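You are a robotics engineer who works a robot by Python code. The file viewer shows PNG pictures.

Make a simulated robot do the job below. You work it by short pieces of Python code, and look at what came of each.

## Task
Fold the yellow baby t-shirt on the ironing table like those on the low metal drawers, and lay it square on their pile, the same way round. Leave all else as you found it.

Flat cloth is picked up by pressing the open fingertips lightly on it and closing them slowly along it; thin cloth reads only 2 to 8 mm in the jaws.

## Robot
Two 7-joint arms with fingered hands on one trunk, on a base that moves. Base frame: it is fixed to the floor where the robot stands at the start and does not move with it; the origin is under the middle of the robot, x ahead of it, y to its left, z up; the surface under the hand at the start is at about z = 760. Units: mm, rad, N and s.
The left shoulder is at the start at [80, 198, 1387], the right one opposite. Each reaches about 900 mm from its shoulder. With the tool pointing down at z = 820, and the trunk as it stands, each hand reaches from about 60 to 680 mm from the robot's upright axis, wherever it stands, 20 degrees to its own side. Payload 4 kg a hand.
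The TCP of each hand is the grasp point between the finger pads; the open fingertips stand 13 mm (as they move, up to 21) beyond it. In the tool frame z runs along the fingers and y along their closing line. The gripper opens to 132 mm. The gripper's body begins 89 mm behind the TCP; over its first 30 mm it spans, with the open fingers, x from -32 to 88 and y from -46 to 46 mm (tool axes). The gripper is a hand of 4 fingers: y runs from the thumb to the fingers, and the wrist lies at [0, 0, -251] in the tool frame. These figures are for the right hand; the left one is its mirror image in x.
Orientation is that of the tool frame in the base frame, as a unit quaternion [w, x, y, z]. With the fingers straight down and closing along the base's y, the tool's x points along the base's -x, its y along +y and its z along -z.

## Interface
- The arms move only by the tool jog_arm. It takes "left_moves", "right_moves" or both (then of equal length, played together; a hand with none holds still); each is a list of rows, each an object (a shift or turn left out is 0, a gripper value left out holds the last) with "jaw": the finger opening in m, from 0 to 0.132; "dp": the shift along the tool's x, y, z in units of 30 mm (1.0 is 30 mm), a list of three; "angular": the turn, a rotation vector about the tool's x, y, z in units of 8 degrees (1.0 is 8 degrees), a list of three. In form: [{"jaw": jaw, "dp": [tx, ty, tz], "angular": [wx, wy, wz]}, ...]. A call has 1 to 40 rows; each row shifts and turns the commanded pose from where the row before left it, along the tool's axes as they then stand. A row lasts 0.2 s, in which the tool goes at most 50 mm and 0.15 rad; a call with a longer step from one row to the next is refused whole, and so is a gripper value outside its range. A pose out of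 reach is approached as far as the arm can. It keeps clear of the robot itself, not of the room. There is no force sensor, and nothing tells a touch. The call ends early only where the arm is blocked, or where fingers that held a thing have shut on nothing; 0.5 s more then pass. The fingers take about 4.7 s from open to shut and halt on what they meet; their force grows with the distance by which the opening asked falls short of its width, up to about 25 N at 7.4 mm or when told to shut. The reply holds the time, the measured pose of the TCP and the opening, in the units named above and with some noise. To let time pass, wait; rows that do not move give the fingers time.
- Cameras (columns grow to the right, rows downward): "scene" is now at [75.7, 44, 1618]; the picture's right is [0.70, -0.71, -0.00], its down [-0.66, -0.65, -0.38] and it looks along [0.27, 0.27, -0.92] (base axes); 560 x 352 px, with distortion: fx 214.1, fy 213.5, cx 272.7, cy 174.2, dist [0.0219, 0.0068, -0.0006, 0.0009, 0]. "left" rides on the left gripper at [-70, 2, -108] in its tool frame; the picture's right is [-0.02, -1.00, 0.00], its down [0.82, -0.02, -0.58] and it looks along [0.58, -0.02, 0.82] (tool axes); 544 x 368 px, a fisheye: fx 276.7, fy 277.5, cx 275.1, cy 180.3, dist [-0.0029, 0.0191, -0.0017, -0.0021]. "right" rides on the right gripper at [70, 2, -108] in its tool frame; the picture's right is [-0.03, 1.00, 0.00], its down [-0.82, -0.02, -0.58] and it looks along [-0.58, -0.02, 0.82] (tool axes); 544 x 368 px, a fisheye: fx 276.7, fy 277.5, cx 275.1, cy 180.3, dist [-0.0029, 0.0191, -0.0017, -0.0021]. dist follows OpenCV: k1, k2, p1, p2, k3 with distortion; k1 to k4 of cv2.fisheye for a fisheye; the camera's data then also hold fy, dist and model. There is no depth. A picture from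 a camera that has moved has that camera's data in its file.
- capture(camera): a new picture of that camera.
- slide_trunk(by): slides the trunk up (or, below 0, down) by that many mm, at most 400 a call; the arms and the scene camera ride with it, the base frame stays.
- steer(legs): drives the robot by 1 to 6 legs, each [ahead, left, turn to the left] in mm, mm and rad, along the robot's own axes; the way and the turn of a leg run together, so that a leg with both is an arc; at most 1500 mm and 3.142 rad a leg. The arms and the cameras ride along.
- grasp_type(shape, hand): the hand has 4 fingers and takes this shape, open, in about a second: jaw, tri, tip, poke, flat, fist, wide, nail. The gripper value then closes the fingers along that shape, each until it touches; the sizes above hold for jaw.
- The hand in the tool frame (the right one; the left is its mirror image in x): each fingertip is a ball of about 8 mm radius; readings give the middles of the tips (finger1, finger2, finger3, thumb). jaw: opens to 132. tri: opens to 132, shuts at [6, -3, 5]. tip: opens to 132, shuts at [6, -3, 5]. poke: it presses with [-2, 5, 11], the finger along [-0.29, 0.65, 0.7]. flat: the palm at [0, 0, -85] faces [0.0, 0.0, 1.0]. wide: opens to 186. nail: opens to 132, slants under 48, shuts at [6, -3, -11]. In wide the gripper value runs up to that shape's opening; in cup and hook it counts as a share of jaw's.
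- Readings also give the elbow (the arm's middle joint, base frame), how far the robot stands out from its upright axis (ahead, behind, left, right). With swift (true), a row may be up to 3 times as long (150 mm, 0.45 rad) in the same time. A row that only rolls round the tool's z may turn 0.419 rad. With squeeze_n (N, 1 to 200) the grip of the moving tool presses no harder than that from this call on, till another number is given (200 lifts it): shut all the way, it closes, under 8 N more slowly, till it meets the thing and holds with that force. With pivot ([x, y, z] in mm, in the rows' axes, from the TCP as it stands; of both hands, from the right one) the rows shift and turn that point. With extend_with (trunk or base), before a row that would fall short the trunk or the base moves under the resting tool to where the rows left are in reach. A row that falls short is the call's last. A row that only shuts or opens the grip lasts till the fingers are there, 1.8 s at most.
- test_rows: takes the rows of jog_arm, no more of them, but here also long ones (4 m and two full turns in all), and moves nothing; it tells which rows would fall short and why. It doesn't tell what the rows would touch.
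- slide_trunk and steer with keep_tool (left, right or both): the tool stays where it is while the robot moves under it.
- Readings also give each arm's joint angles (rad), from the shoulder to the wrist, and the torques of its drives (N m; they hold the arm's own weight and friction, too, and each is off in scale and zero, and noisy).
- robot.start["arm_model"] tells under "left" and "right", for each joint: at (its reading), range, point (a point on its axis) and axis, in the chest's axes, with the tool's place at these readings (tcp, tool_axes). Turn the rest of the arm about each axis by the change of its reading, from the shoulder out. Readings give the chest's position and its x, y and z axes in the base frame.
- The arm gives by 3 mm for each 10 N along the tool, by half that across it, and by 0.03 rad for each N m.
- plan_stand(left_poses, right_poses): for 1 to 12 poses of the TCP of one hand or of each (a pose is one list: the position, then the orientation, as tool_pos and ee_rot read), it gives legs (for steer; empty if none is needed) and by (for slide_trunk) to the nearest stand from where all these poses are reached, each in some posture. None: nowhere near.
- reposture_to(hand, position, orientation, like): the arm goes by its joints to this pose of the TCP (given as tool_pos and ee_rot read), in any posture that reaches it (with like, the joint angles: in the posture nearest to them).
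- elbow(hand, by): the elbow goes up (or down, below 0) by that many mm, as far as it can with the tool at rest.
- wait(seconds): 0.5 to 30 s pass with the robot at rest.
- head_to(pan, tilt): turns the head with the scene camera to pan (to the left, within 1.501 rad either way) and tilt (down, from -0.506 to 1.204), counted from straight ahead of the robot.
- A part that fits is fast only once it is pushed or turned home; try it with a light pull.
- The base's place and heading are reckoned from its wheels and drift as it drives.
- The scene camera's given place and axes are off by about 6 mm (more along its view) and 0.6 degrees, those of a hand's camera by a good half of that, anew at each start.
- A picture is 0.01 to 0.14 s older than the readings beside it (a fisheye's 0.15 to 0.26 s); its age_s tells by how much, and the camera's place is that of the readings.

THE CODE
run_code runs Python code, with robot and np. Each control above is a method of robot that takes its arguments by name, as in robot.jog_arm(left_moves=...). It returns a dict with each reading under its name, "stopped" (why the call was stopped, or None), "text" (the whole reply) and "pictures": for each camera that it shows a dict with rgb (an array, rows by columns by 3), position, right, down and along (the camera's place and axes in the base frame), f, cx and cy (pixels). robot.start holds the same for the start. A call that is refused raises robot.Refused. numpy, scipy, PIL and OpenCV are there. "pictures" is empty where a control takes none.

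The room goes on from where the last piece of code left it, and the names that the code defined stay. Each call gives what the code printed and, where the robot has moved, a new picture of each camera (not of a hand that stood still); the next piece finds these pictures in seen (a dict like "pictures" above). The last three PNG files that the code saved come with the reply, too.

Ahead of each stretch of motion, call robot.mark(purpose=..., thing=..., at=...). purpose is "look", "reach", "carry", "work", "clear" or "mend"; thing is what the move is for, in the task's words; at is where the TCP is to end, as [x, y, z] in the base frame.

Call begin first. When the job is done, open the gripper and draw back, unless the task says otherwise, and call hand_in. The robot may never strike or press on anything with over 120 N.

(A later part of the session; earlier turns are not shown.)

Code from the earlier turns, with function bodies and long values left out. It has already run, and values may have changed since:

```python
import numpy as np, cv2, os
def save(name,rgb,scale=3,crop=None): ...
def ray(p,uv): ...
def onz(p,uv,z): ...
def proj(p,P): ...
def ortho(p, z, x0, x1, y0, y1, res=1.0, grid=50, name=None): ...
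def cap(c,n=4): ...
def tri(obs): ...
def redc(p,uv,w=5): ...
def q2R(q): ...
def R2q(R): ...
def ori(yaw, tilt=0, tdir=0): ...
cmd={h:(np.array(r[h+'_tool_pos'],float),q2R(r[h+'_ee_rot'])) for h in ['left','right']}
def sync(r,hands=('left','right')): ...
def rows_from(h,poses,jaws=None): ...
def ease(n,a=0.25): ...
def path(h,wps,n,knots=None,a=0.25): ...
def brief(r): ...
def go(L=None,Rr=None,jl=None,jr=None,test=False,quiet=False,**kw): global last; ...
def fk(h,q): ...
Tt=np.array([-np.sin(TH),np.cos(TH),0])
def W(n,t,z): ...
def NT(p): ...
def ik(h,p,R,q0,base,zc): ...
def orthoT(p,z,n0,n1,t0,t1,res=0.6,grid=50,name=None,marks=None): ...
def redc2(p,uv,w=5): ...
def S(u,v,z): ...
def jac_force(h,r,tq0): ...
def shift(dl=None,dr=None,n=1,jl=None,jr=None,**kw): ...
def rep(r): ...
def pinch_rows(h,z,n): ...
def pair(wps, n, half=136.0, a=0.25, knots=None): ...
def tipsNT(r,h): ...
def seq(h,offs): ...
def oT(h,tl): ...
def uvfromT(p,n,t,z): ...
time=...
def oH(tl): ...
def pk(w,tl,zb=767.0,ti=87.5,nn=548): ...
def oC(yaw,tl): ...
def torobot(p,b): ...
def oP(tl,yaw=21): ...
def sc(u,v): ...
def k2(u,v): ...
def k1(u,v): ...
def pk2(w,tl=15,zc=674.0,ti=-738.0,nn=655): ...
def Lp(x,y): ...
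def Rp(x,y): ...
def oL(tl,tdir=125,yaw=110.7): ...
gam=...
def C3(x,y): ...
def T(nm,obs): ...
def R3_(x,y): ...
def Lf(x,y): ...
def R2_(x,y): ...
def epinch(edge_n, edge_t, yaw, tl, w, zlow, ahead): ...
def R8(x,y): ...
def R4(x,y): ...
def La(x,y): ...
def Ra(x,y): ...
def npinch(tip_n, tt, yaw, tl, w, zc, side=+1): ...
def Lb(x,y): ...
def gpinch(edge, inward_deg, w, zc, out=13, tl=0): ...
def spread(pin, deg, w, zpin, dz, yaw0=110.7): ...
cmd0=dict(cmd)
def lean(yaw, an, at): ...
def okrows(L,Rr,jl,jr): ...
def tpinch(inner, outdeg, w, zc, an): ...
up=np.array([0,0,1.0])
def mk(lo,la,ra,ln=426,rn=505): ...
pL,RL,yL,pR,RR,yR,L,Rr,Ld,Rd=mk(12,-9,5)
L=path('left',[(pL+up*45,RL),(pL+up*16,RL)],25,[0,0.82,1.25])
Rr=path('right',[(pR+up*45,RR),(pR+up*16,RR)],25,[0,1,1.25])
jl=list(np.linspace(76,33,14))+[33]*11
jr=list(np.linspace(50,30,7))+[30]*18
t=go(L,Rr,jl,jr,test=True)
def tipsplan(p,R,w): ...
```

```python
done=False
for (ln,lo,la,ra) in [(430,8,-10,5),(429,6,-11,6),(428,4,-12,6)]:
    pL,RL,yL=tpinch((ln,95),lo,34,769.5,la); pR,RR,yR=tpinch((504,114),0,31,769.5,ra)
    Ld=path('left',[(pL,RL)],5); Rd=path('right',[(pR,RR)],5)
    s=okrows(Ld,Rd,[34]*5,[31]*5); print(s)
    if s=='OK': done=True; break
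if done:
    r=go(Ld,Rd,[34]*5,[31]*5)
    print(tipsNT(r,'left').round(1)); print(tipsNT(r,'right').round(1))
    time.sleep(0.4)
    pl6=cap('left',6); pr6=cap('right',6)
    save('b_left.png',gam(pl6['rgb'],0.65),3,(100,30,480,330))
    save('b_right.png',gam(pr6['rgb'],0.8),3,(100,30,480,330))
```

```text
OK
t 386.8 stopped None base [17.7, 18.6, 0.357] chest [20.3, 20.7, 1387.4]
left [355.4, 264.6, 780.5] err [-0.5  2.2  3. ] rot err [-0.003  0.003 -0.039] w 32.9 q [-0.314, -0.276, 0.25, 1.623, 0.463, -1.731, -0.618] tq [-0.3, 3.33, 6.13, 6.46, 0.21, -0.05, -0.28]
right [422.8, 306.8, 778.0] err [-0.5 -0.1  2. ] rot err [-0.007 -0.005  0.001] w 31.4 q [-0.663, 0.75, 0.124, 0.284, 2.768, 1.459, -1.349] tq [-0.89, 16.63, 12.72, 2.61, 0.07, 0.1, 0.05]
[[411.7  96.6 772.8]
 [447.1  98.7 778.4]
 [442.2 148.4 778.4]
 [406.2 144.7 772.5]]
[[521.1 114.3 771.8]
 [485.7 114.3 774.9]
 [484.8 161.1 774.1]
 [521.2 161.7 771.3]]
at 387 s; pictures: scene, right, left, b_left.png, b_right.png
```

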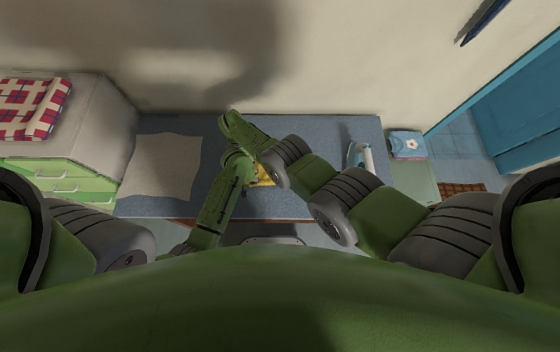

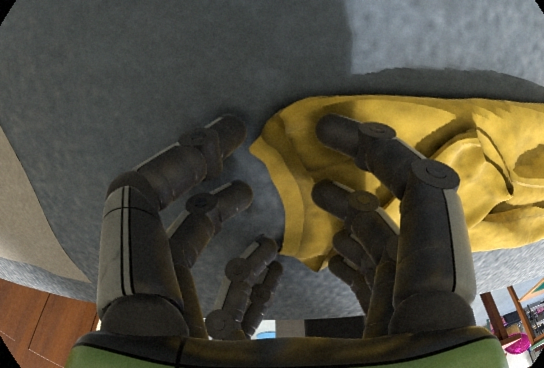

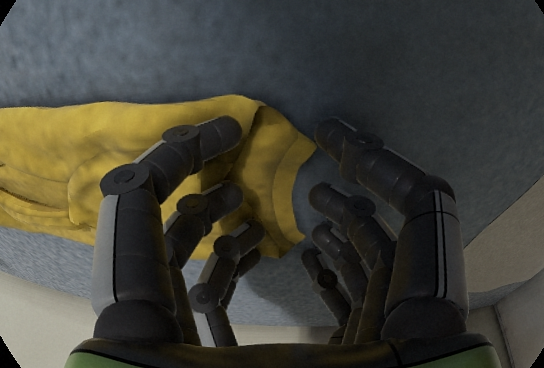

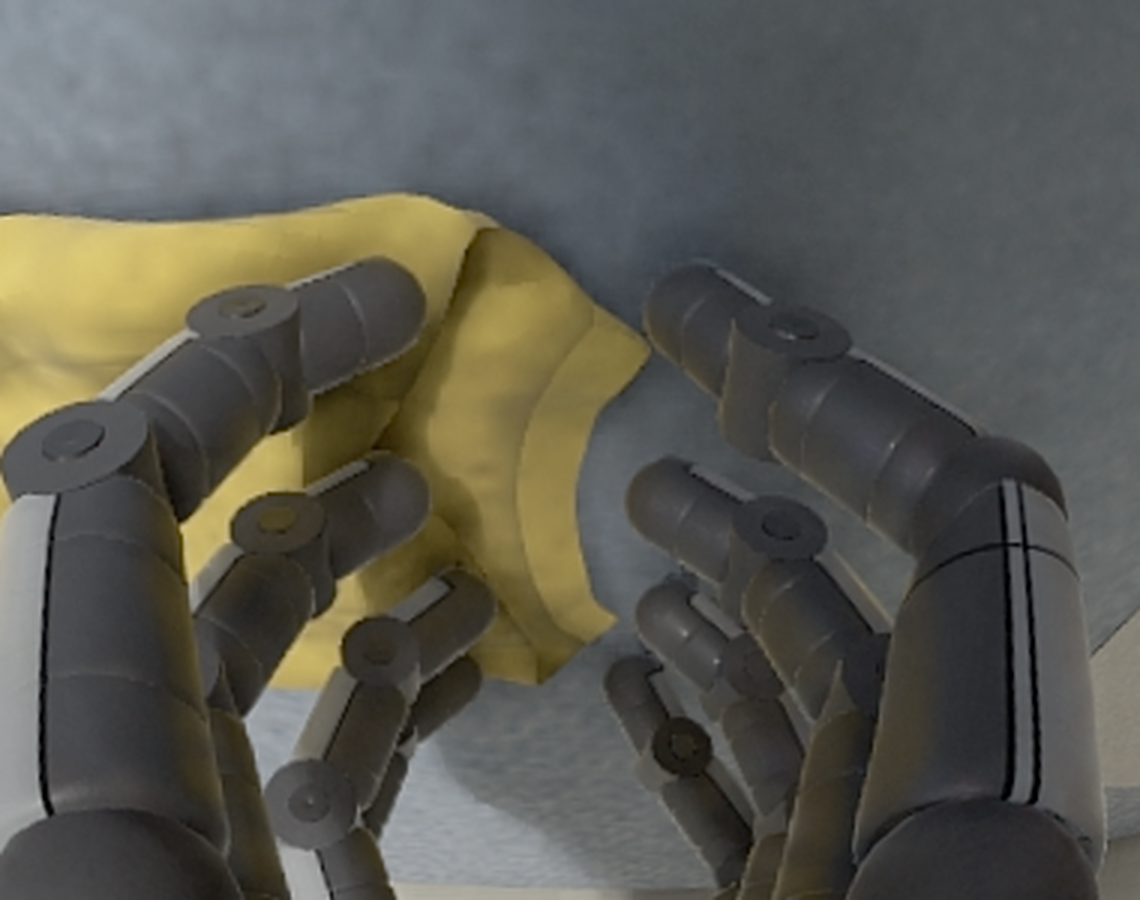

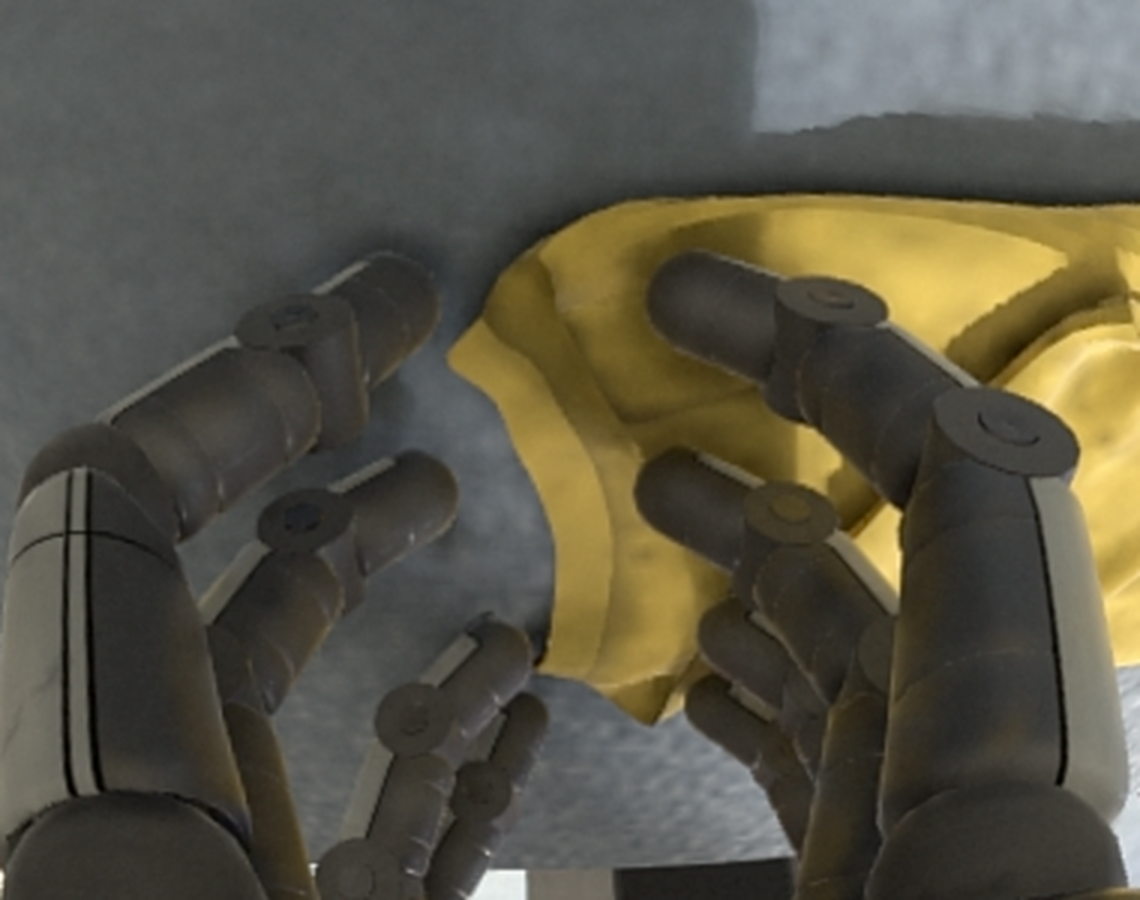

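```python
cmd['left']=(cmd['left'][0]+np.array([0,0,2.0]),q2R(r['left_ee_rot']))
pl0,Rl0=cmd['left']; pr0,Rr0=cmd['right']
yl=Rl0.apply([0,1,0]); yl=yl*np.sign(yl@Tt); yr=Rr0.apply([0,1,0]); yr=yr*np.sign(yr@Tt)
L=[(pl0-yl*a+up*dz,Rl0) for a,dz in [(0,4),(3,4),(3,0),(3,-2.5),(5,-2.5),(8,-2.5),(10,-2.5),(12,-2.5),(14,-2.5),(16,-2.5),(18,-2.5),(18,-2.5)]]
jl=[34,40,40,40,35,29,23,17,11,5,0,0]
Rr=[(pr0-yr*a+up*dz,Rr0) for a,dz in [(0,0)]*5+[(2,0),(4,0),(6,0),(8,0),(10,0),(11,0),(11,0)]]
jr=[31]*5+[26,20,14,9,4,0,0]
s=okrows(L,Rr,jl,jr); print(s)
if s=='OK':
    r=go(L,Rr,jl,jr)
    time.sleep(0.3)
    L=path('left',[(cmd['left'][0]+W(0,-6,32),None)],5); Rr=path('right',[(cmd['right'][0]+W(0,-6,35),None)],5)
    s=okrows(L,Rr,[0]*5,[0]*5); print(s)
    if s=='OK': r=go(L,Rr,[0]*5,[0]*5)
    time.sleep(0.4)
    pl6=cap('left',6); pr6=cap('right',6)
    save('b_left.png',gam(pl6['rgb'],0.65),2.5,(0,30,440,330))
    save('b_right.png',gam(pr6['rgb'],0.8),2.5,(104,30,544,330))
```

```text
OK
t 389.7 stopped None base [17.7, 18.6, 0.357] chest [19.3, 20.0, 1387.4]
left [362.9, 250.4, 780.3] err [-1.   4.1  3.2] rot err [-0.002 -0.    -0.   ] w 0.0 q [-0.36, -0.253, 0.253, 1.595, 0.459, -1.735, -0.571] tq [-0.45, 3.03, 4.88, 4.87, 0.18, 0.04, -0.26]
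right [426.6, 296.4, 779.1] err [-0.6 -0.2  3.1] rot err [-0.005 -0.007  0.003] w 0.0 q [-0.646, 0.644, 0.241, 0.312, 2.749, 1.506, -1.384] tq [-0.68, 14.3, 11.05, 2.15, -0.06, 0.09, 0.08]
left hand would fall short: row 2, 3, 4 (row 2: the arm would meet the other arm; short by 5.0 mm and 0.0 rad; no clear posture reaches the last pose from here; it does w
at 390 s; pictures: scene, right, left, b_left.png, b_right.png
```

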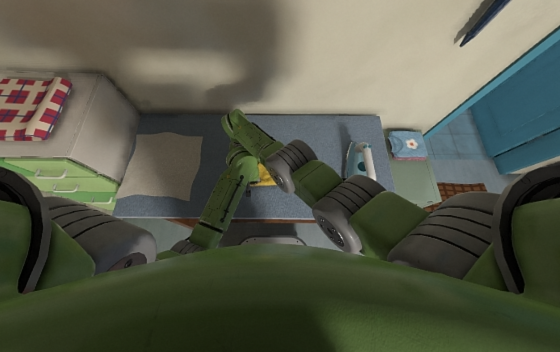

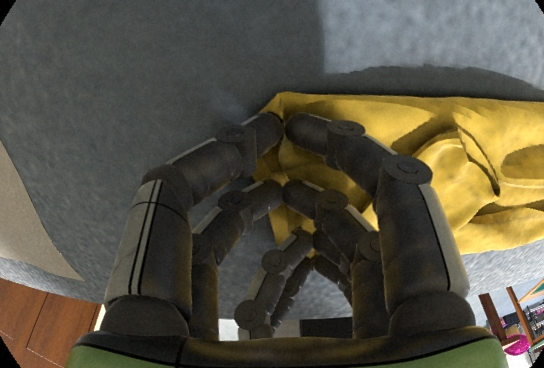

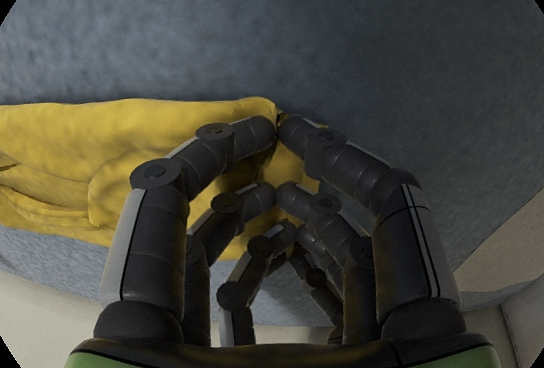

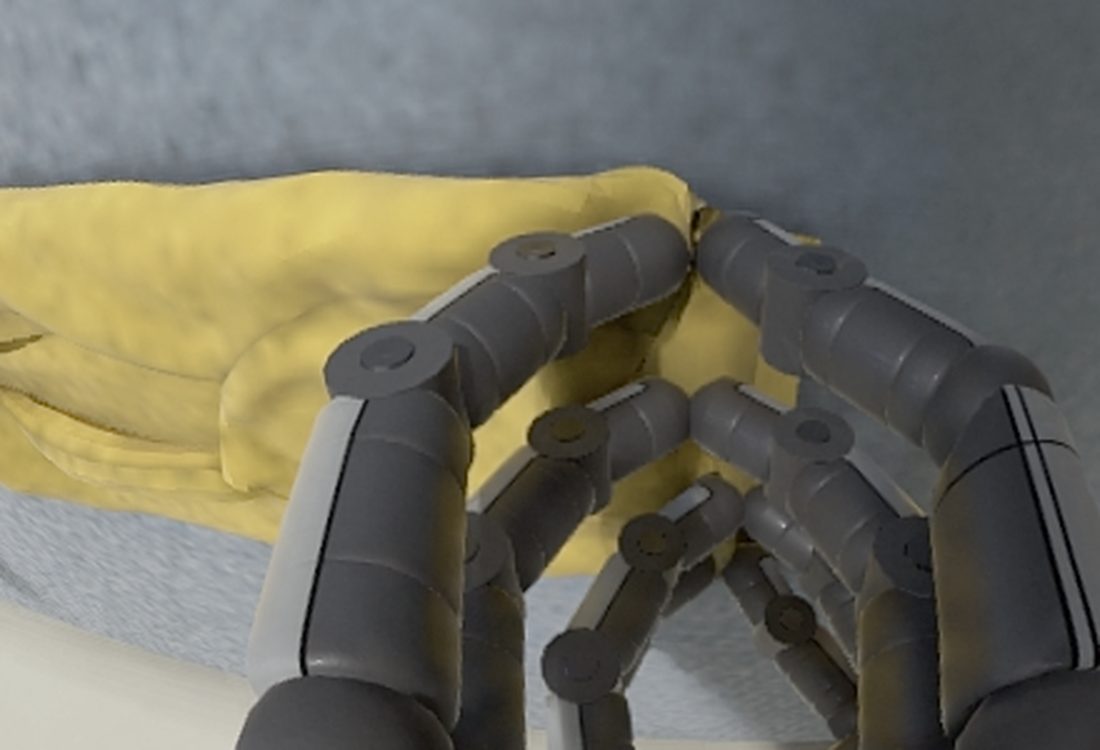

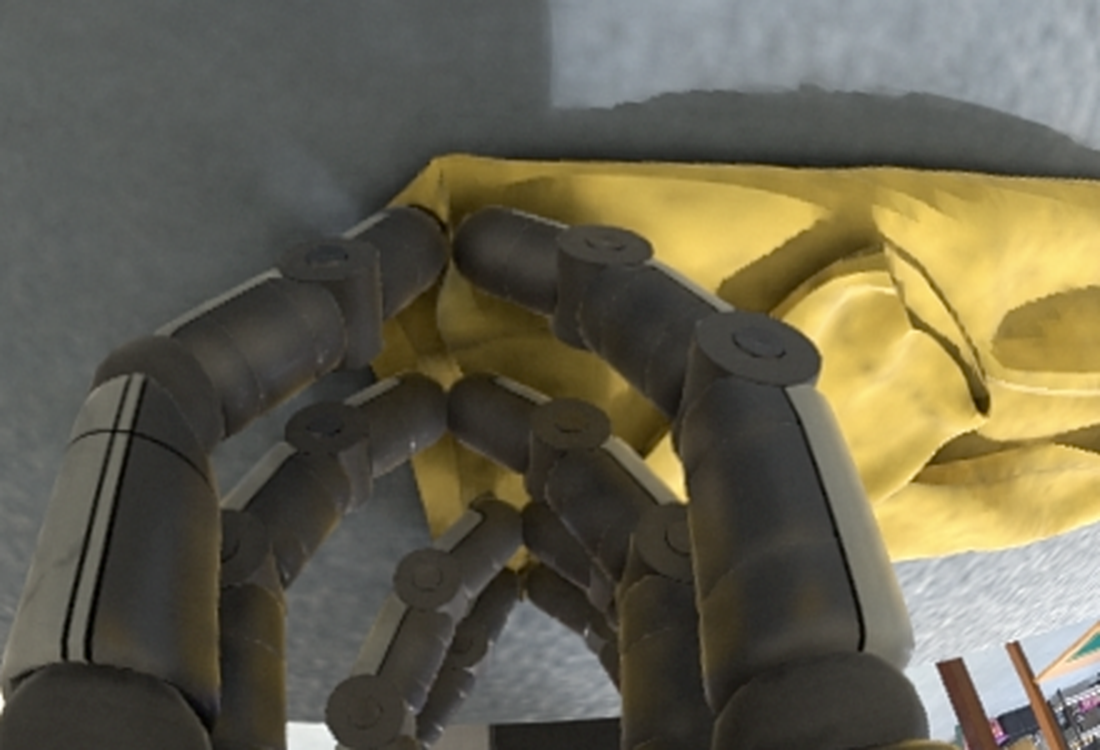

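```python
print(NT(cmd['left'][0]),NT(cmd['right'][0]))
for (an,at) in [(-12,4),(-14,6),(-16,9)]:
    L=path('left',[(cmd['left'][0]+W(0,-6,35),lean(204,an,at))],6); Rr=path('right',[(cmd['right'][0]+W(0,-6,37),lean(200.7,4,-2))],6)
    s=okrows(L,Rr,[0]*6,[0]*6); print(s)
    if s=='OK': break
if s=='OK': r=go(L,Rr,[0]*6,[0]*6)
time.sleep(0.4)
pl6=cap('left',6); pr6=cap('right',6)
save('b_left.png',gam(pl6['rgb'],0.65),2.5,(0,30,440,330))
save('b_right.png',gam(pr6['rgb'],0.8),2.5,(104,30,544,330))
```

```text
[427.46422279 101.72643705] [504.43577871 126.5       ]
OK
t 391.4 stopped None base [17.7, 18.6, 0.357] chest [20.8, 20.9, 1387.2]
left [364.6, 245.6, 811.7] err [-1.4  5.  -0.4] rot err [ 0.004 -0.    -0.003] w 0.0 q [-0.326, -0.33, 0.302, 1.712, 0.538, -1.759, -0.642] tq [-0.62, 4.28, 7.05, 7.14, 0.15, 0.15, -0.21]
right [428.3, 290.0, 814.0] err [-1. -1.  1.] rot err [-0.003 -0.002  0.005] w 0.0 q [-0.625, 0.379, 0.559, 0.435, 2.695, 1.691, -1.478] tq [-0.57, 16.0, 14.23, 3.02, 0.06, 0.19, -0.03]
at 392 s; pictures: scene, right, left, b_left.png, b_right.png
```

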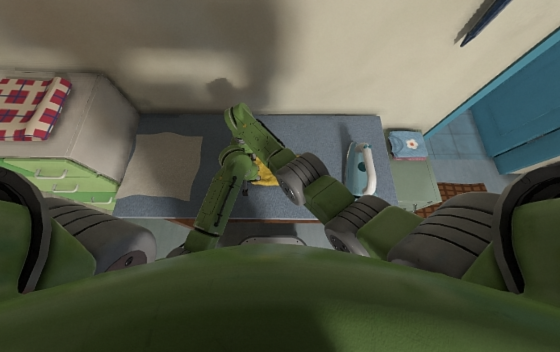

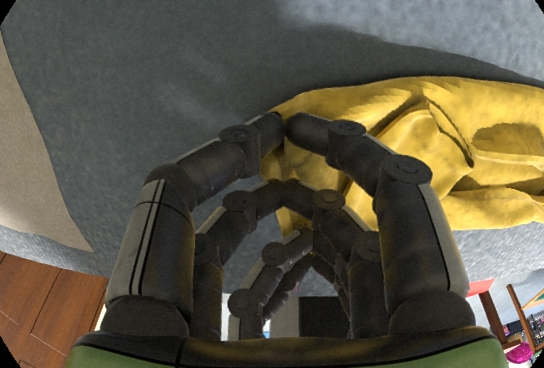

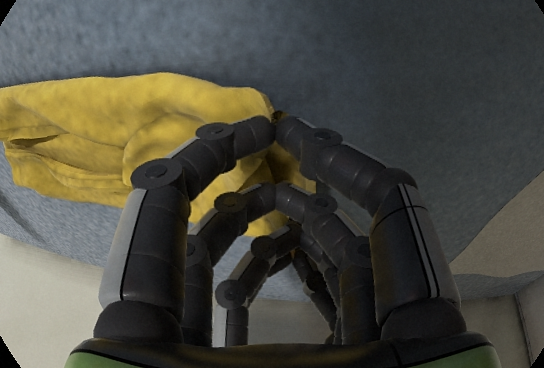

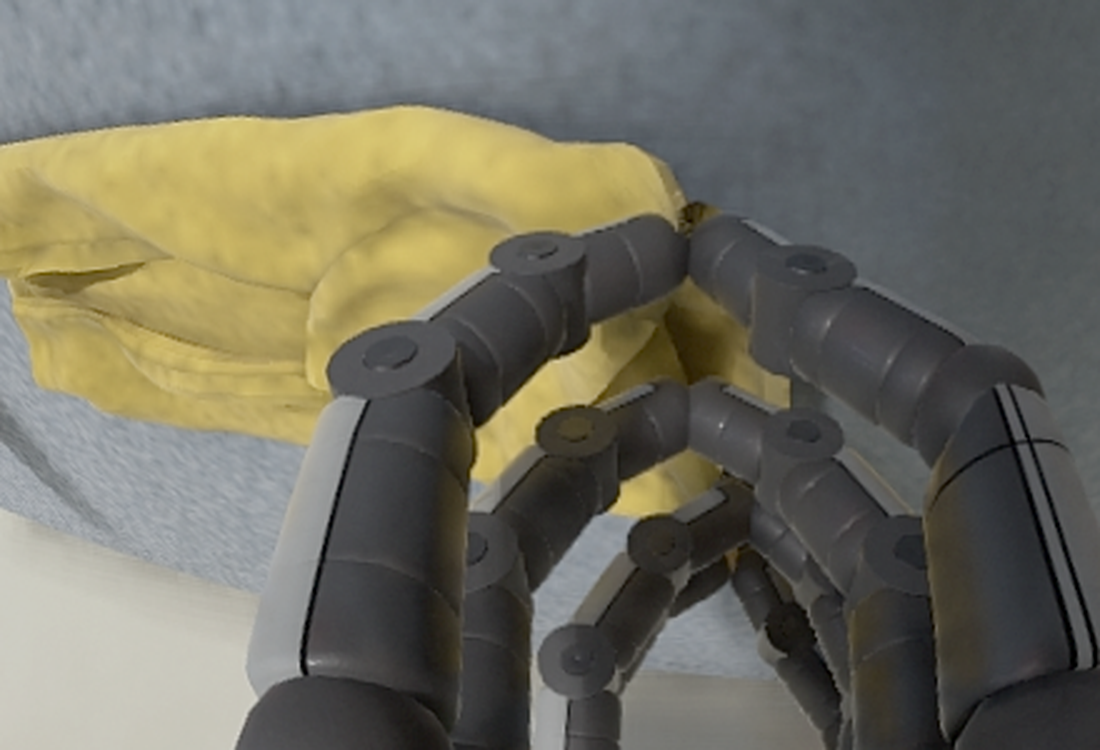

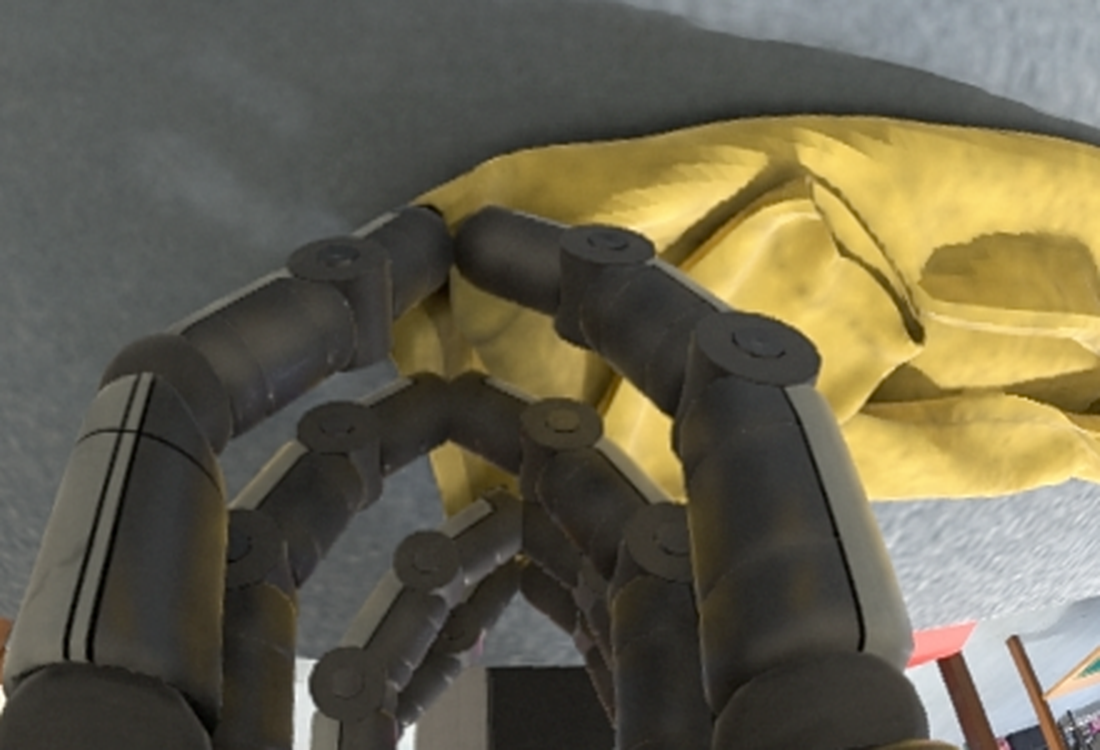

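```python
robot.mark(purpose="work",thing="yellow baby t-shirt",at=[float(x) for x in W(513,-181,794)])
kn=[0,1,2.1,3.2,4.3]
good=False
for (an,at) in [(-15,15),(-17,18),(-20,22)]:
    L=path('left',[(W(429,60,868),lean(203,-13,at*0.5)),(W(432,-33,902),lean(201,an,at*0.85)),(W(434,-130,868),lean(199,an,at)),(W(436,-170,800),lean(197,an,at))],28,kn,a=0.18)
    Rr=path('right',[(W(506,78,877),lean(200.7,4,-4)),(W(509,-31,916),lean(200.7,4,-7)),(W(511,-138,877),lean(200.7,4,-10)),(W(513,-181,797),lean(200.7,4,-12))],28,kn,a=0.18)
    s=okrows(L,Rr,[0]*28,[0]*28); print(s)
    if s=='OK': good=True; break
if good:
    r=go(L,Rr,[0]*28,[0]*28)
    time.sleep(0.4)
    pl6=cap('left',6); pr6=cap('right',6); ps=cap('scene',8)
    save('b_left.png',gam(pl6['rgb'],0.75),2)
    save('b_right.png',gam(pr6['rgb'],0.9),2)
    save('b_scene.png',gam(ps['rgb']),6,(220,110,380,220))
```

```text
OK
t 398.3 stopped None base [17.7, 18.6, 0.357] chest [21.9, 18.8, 1387.2]
left [466.3, -0.2, 799.6] err [-1.6  4.7 -0.4] rot err [0.003 0.    0.002] w 0.0 q [-0.859, 0.086, 0.236, 1.246, 0.372, -1.417, -0.358] tq [-0.3, 9.35, 9.43, 7.49, 0.16, 0.17, -0.27]
right [543.8, 11.5, 798.6] err [-0.1 -0.5  1.6] rot err [-0.006 -0.007  0.001] w 0.0 q [0.101, -0.093, 0.89, 0.618, 2.766, 1.813, -2.267] tq [-1.14, 10.02, 14.29, 3.74, 0.1, 0.33, 0.07]
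at 399 s; pictures: scene, right, left, b_left.png, b_right.png, b_scene.png
```

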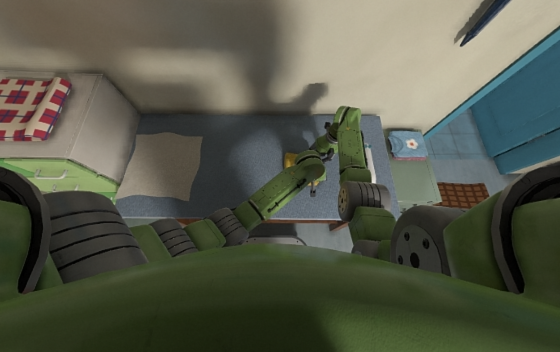

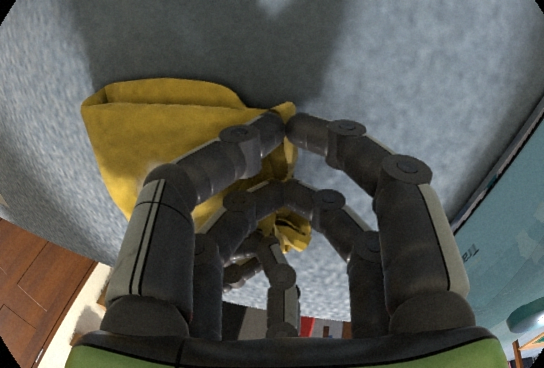

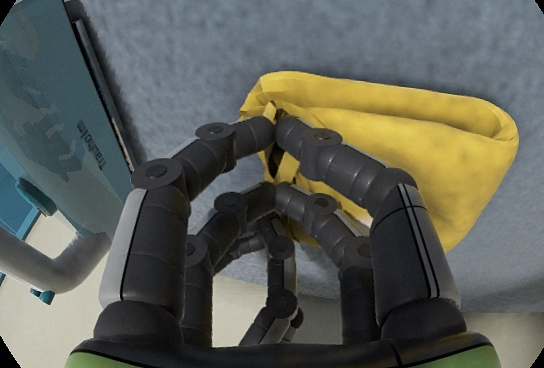

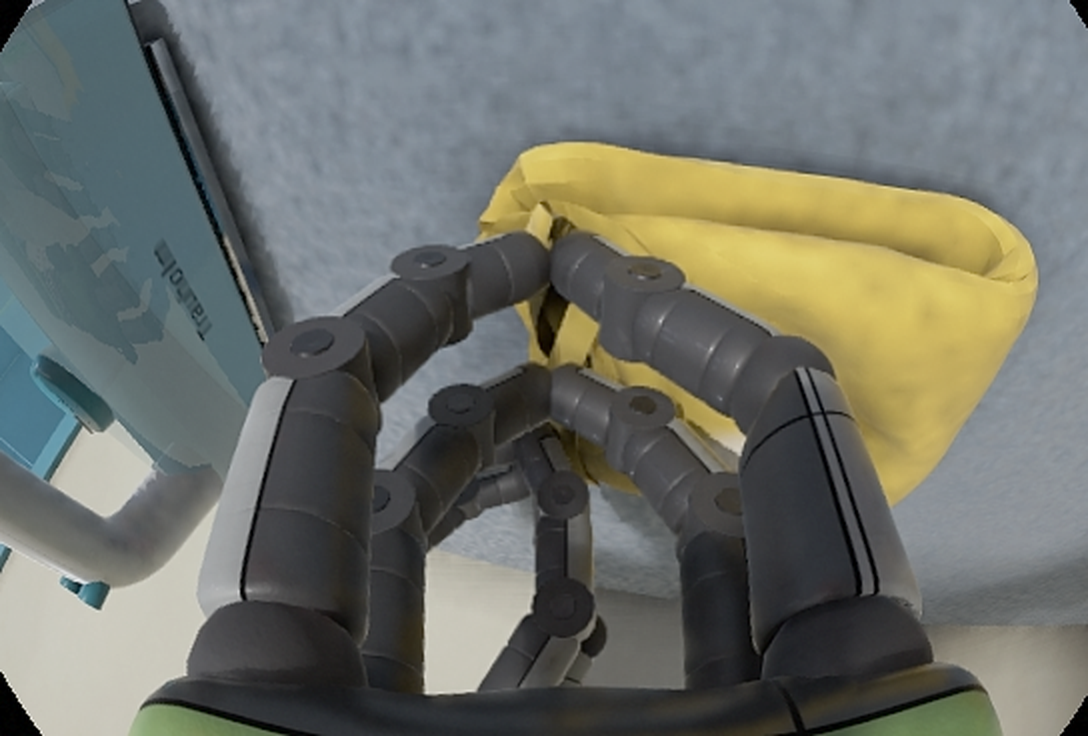

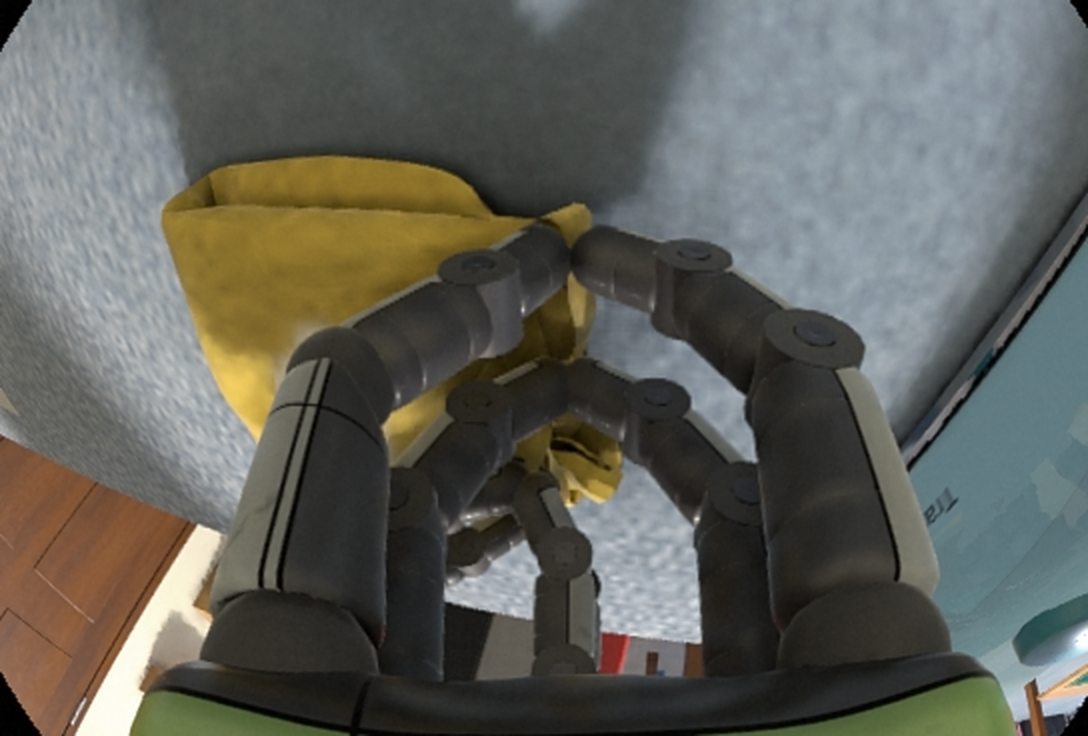

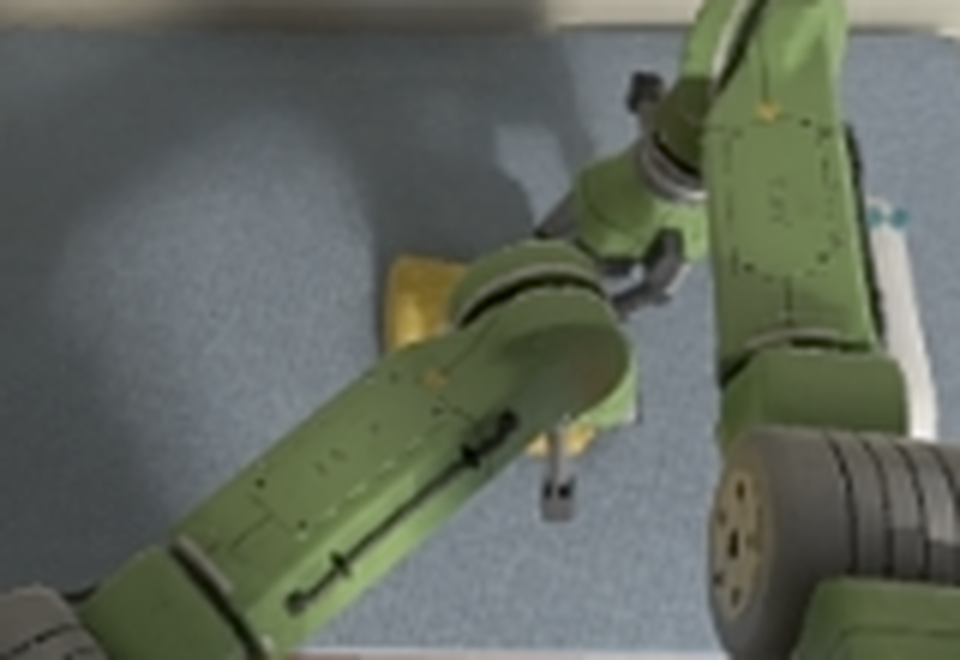

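```python
def H2(x,y): return (x/2,y/2)
for nm,uv,z in [('bottom near edge',H2(580,143),765),('bottom near edge',H2(750,172),765),('bottom near edge',H2(950,195),766),('fold apex near',H2(1037,275),775),('fold apex far',H2(895,500),778),('top near edge',H2(700,220),783),('top near edge',H2(900,250),783),('hem near',H2(482,218),770)]:
    print('L',nm,NT(onz(pl6,uv,z)).round(0))
for nm,uv,z in [('bottom far edge',H2(330,156),765),('bottom far edge',H2(230,166),765),('bottom chamfer',H2(490,212),765),('fold apex far',H2(163,210),778),('fold apex mid',H2(255,440),778),('top far edge',H2(300,207),785),('top far edge',H2(480,216),787),('hem near',H2(620,460),772)]:
    print('R',nm,NT(onz(pr6,uv,z)).round(0))
print(tipsNT(r,'left').round(0)); print(tipsNT(r,'right').round(0))
save('b_left.png',gam(pl6['rgb'],0.75),6,(210,60,400,260))
save('b_right.png',gam(pr6['rgb'],0.8),6,(180,70,370,270))
```

```text
L bottom near edge [[ 404. -165.]]
L bottom near edge [[ 407. -124.]]
L bottom near edge [[402. -75.]]
L fold apex near [[412. -46.]]
L fold apex far [[525. -38.]]
L top near edge [[ 410. -135.]]
L top near edge [[409. -90.]]
L hem near [[ 425. -191.]]
R bottom far edge [[ 549. -113.]]
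R bottom far edge [[548. -73.]]
R bottom chamfer [[ 531. -161.]]
R fold apex far [[540. -48.]]
R fold apex mid [[429. -43.]]
R top far edge [[ 541. -114.]]
R top far edge [[ 540. -166.]]
R hem near [[ 446. -201.]]
[[ 419. -174.  791.]
 [ 453. -171.  801.]
 [ 456. -163.  799.]
 [ 420. -160.  789.]]
[[ 530. -189.  791.]
 [ 494. -185.  793.]
 [ 494. -177.  794.]
 [ 530. -174.  793.]]
at 399 s; pictures: b_left.png, b_right.png
```

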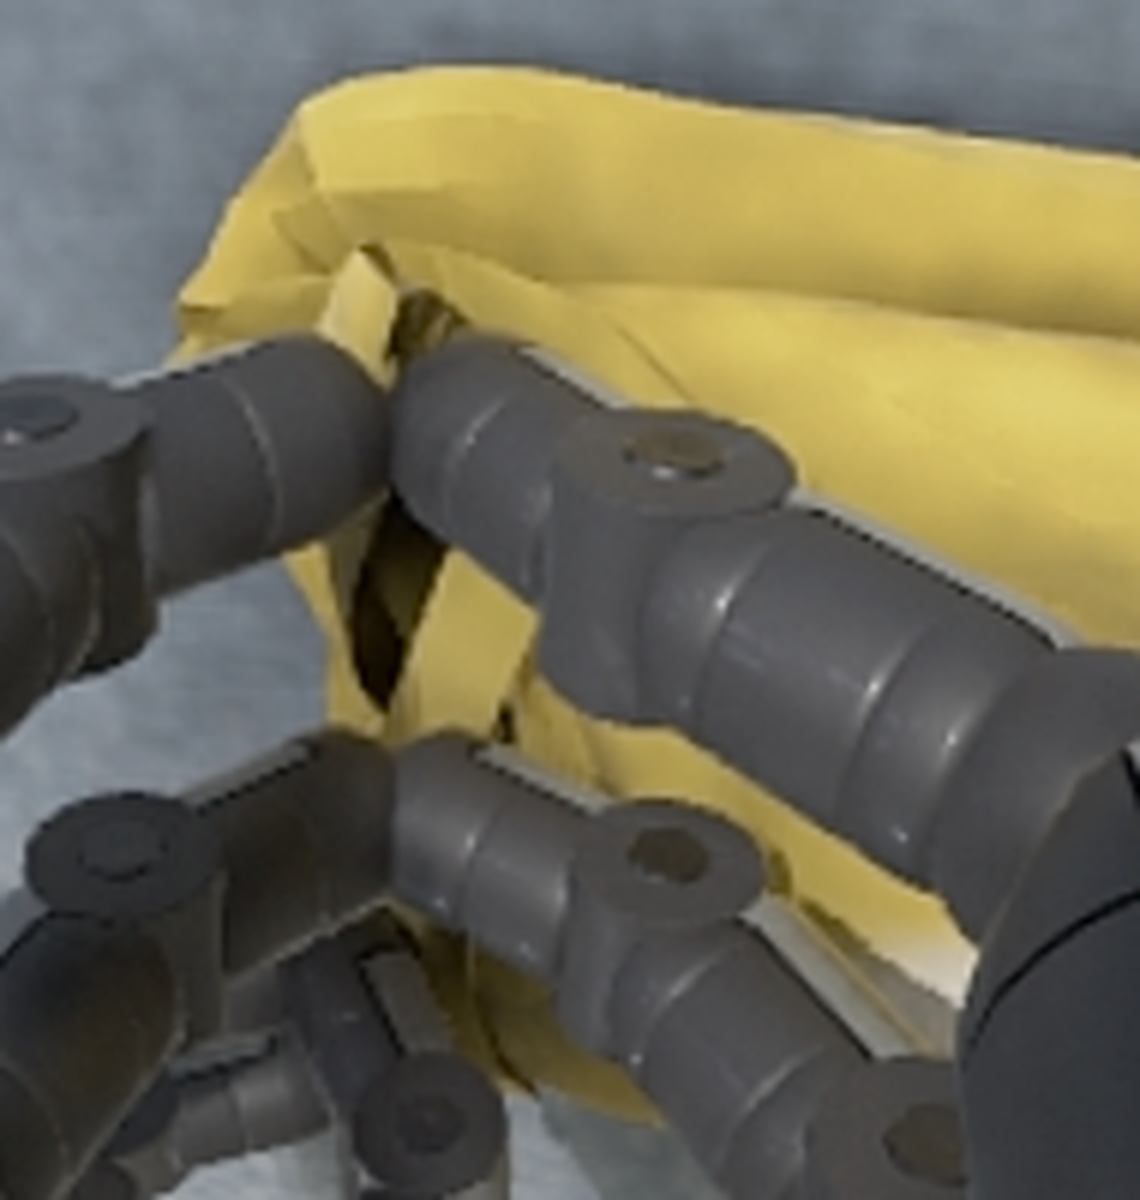

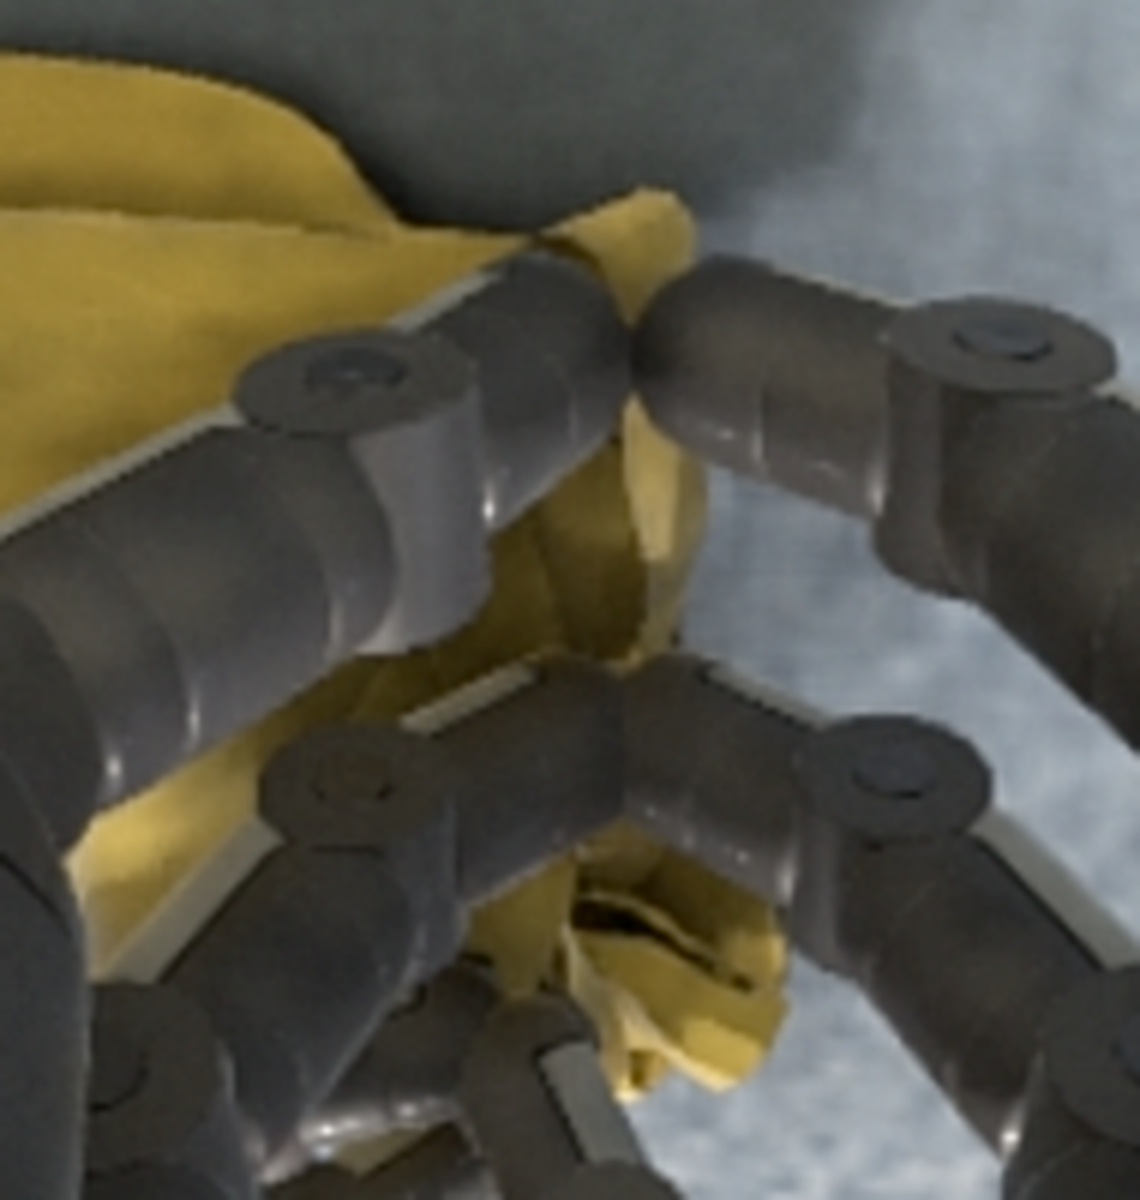

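```python
robot.mark(purpose="clear",thing="yellow baby t-shirt",at=[float(x) for x in W(490,-130,880)])
pl0,Rl0=cmd['left']; pr0,Rr0=cmd['right']
prof=[(1,-3),(3,-5),(7,-5),(12,-5),(18,-5),(25,-5),(32,-5),(38,-3),(41,6),(42,20),(40,38)]
L=[(pl0+W(0,-a,dz),Rl0) for a,dz in prof]
Rr=[(pr0+W(0,-a*0.9,dz),Rr0) for a,dz in prof]
jj=[0,0,13,18,20,20,20,20,20,20,20]
cmd0=dict(cmd); cmd['left']=L[-1]; cmd['right']=Rr[-1]
L2=path('left',[(W(425,-130,880),lean(200,-15,15)),(W(420,70,900),lean(200.7,-10,10))],20,a=0.2)
R2=path('right',[(W(512,-205,875),lean(200.7,2,-8)),(W(490,-125,885),lean(200.7,0,0))],20,[0,0.5,1],a=0.2)
cmd.update(cmd0)
jl=jj+list(np.linspace(22,40,20)); jr=jj+list(np.linspace(22,80,20))
s=okrows(L+L2,Rr+R2,jl,jr); print(s)
if s=='OK':
    t=go(L+L2,Rr+R2,jl,jr,test=True)
    r=go(L+L2,Rr+R2,jl,jr)
    time.sleep(0.5)
    pl6=cap('left',8); pr6=cap('right',8); ps=cap('scene',10)
    save('b_right.png',gam(pr6['rgb'],0.9),3,(100,0,460,260))
    pg=dict(pr6); pg['rgb']=gam(pr6['rgb'],0.9)
    _=orthoT(pg,778,380,580,-240,0,res=0.25,grid=20,name='b_or.png')
    save('b_scene.png',gam(ps['rgb']),6,(220,110,380,220))
```

```text
OK
left_moves 31 max step 18.4 max turn 0.011
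right_moves 31 max step 18.1 max turn 0.017
every row is in reach
left fingertips at the last pose, as now bent (base frame): [[354.0, 202.0, 893.0], [386.0, 219.0, 899.0], [383.0, 228.0, 897.0], [349.0, 216.0, 890.0]]
right fingertips at the last pose, as now bent (base frame): [[523.0, 54.0, 881.0], [488.0, 45.0, 880.0], [484.0, 53.0, 880.0], [517.0, 68.0, 880.0]]
t 406.2 stopped None base [17.7, 18.6, 0.357] chest [20.8, 19.9, 1385.5]
left [366.1, 217.4, 899.3] err [-2.   3.5 -0.7] rot err [ 0.005 -0.005  0.   ] w 39.2 q [-0.326, -0.44, 0.56, 1.806, 0.817, -2.094, -0.503] tq [-0.85, 3.37, 7.96, 7.55, 0.2, 0.24, -0.2]
right [502.3, 55.5, 885.5] err [-0.3 -0.8  0.5] rot err [-0.001  0.004  0.001] w 79.5 q [-0.161, -0.403, 1.241, 0.827, 2.454, 2.049, -2.105] tq [-0.69, 7.66, 14.17, 3.74, 0.11, 0.16, 0.0]
at 406 s; pictures: scene, right, left, b_right.png, b_or.png, b_scene.png
```

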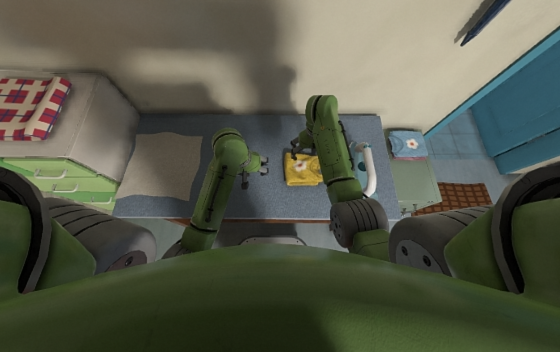

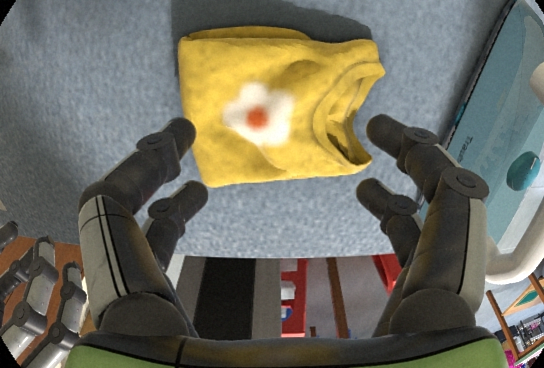

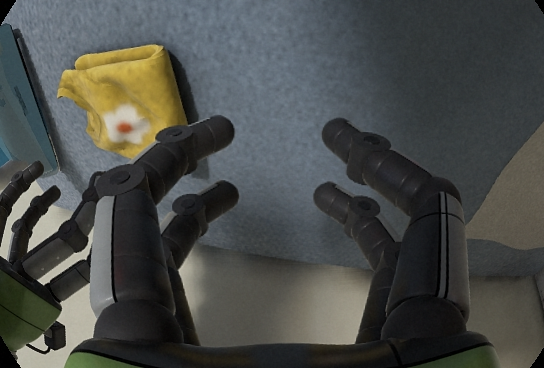

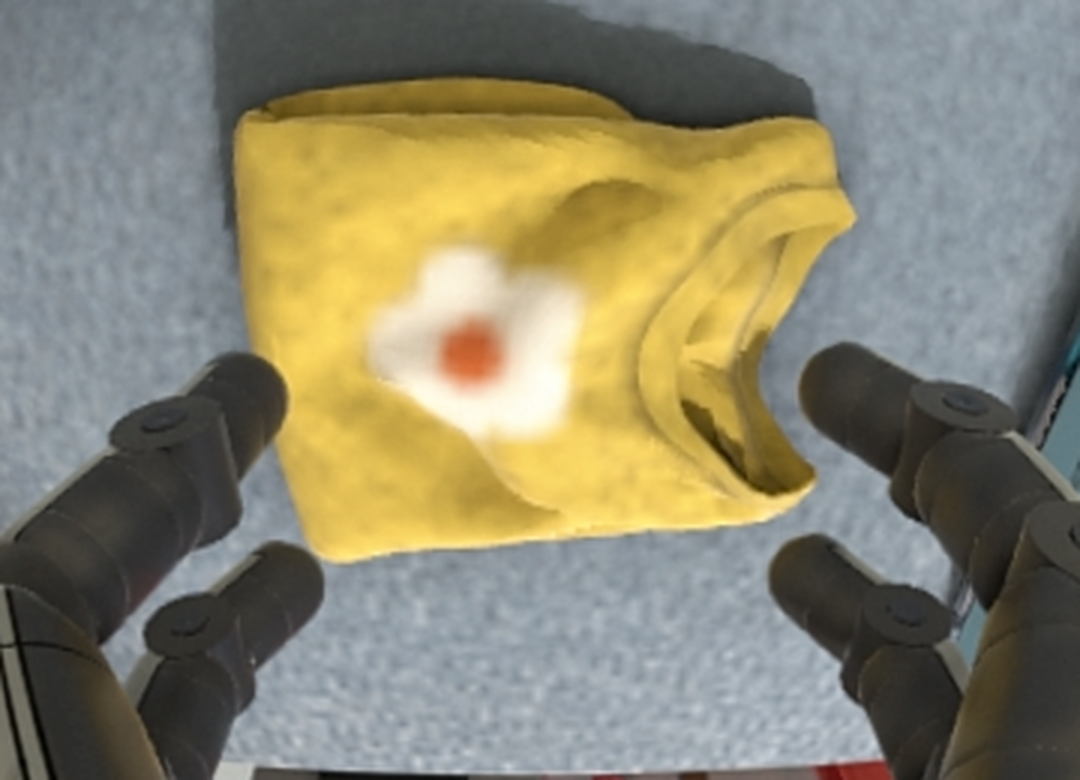

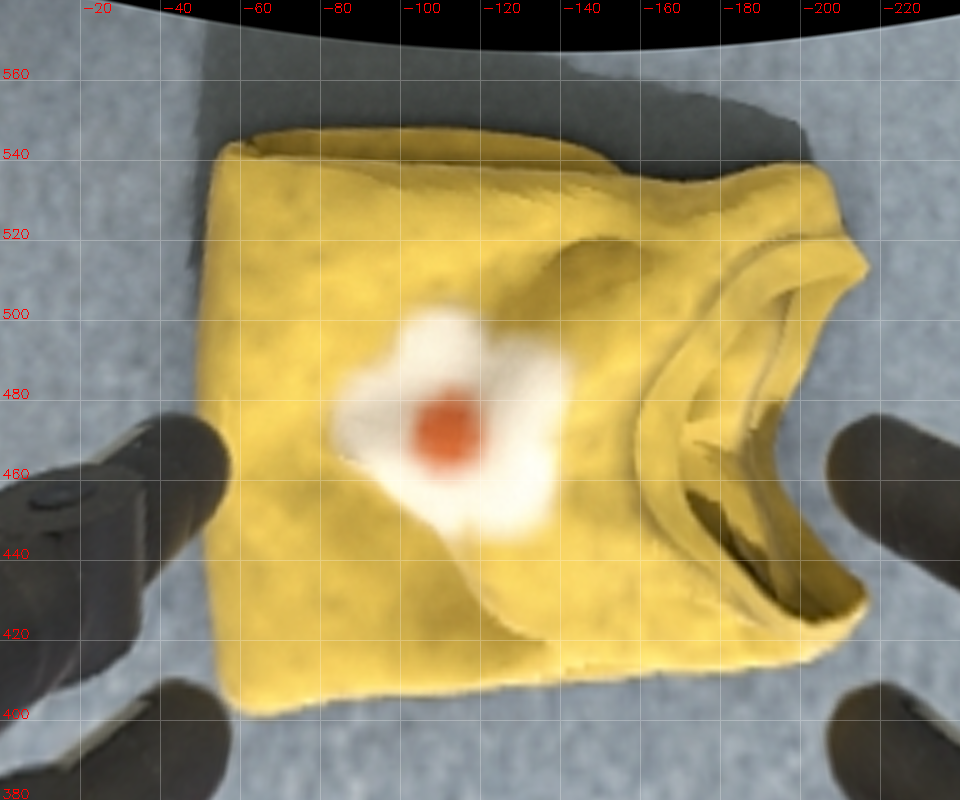

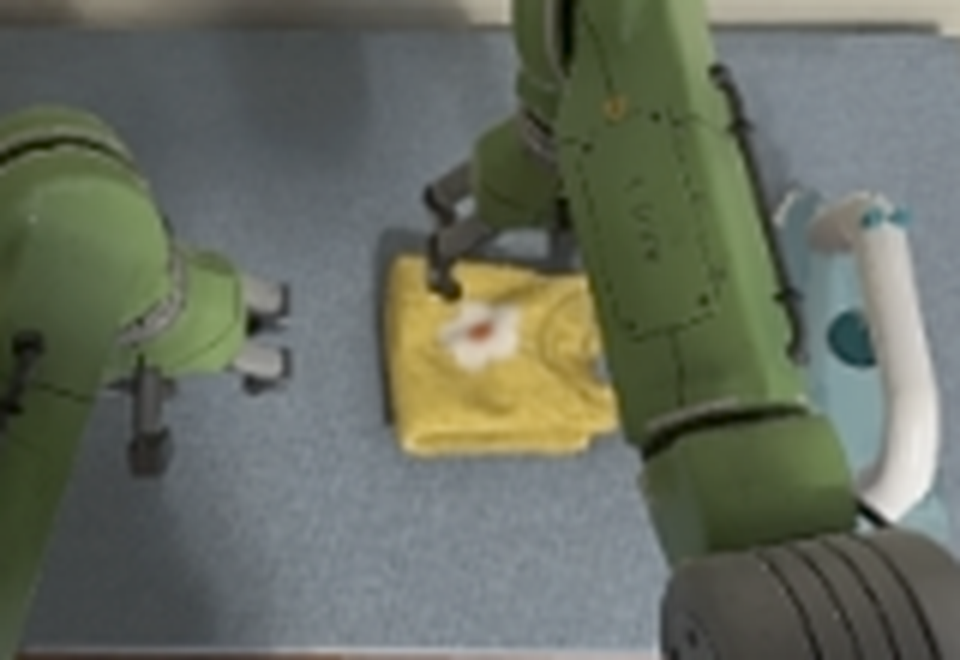

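```python
import inspect
ps=cap('scene'); pr=cap('right'); pl=cap('left')
save('s.png',ps['rgb'],2.5)
save('r.png',pr['rgb'],2.5)
orthoT(pr,775,350,620,-290,30,0.4,50,name='o.png')
```

```text
at 406 s; pictures: s.png, r.png, o.png
```

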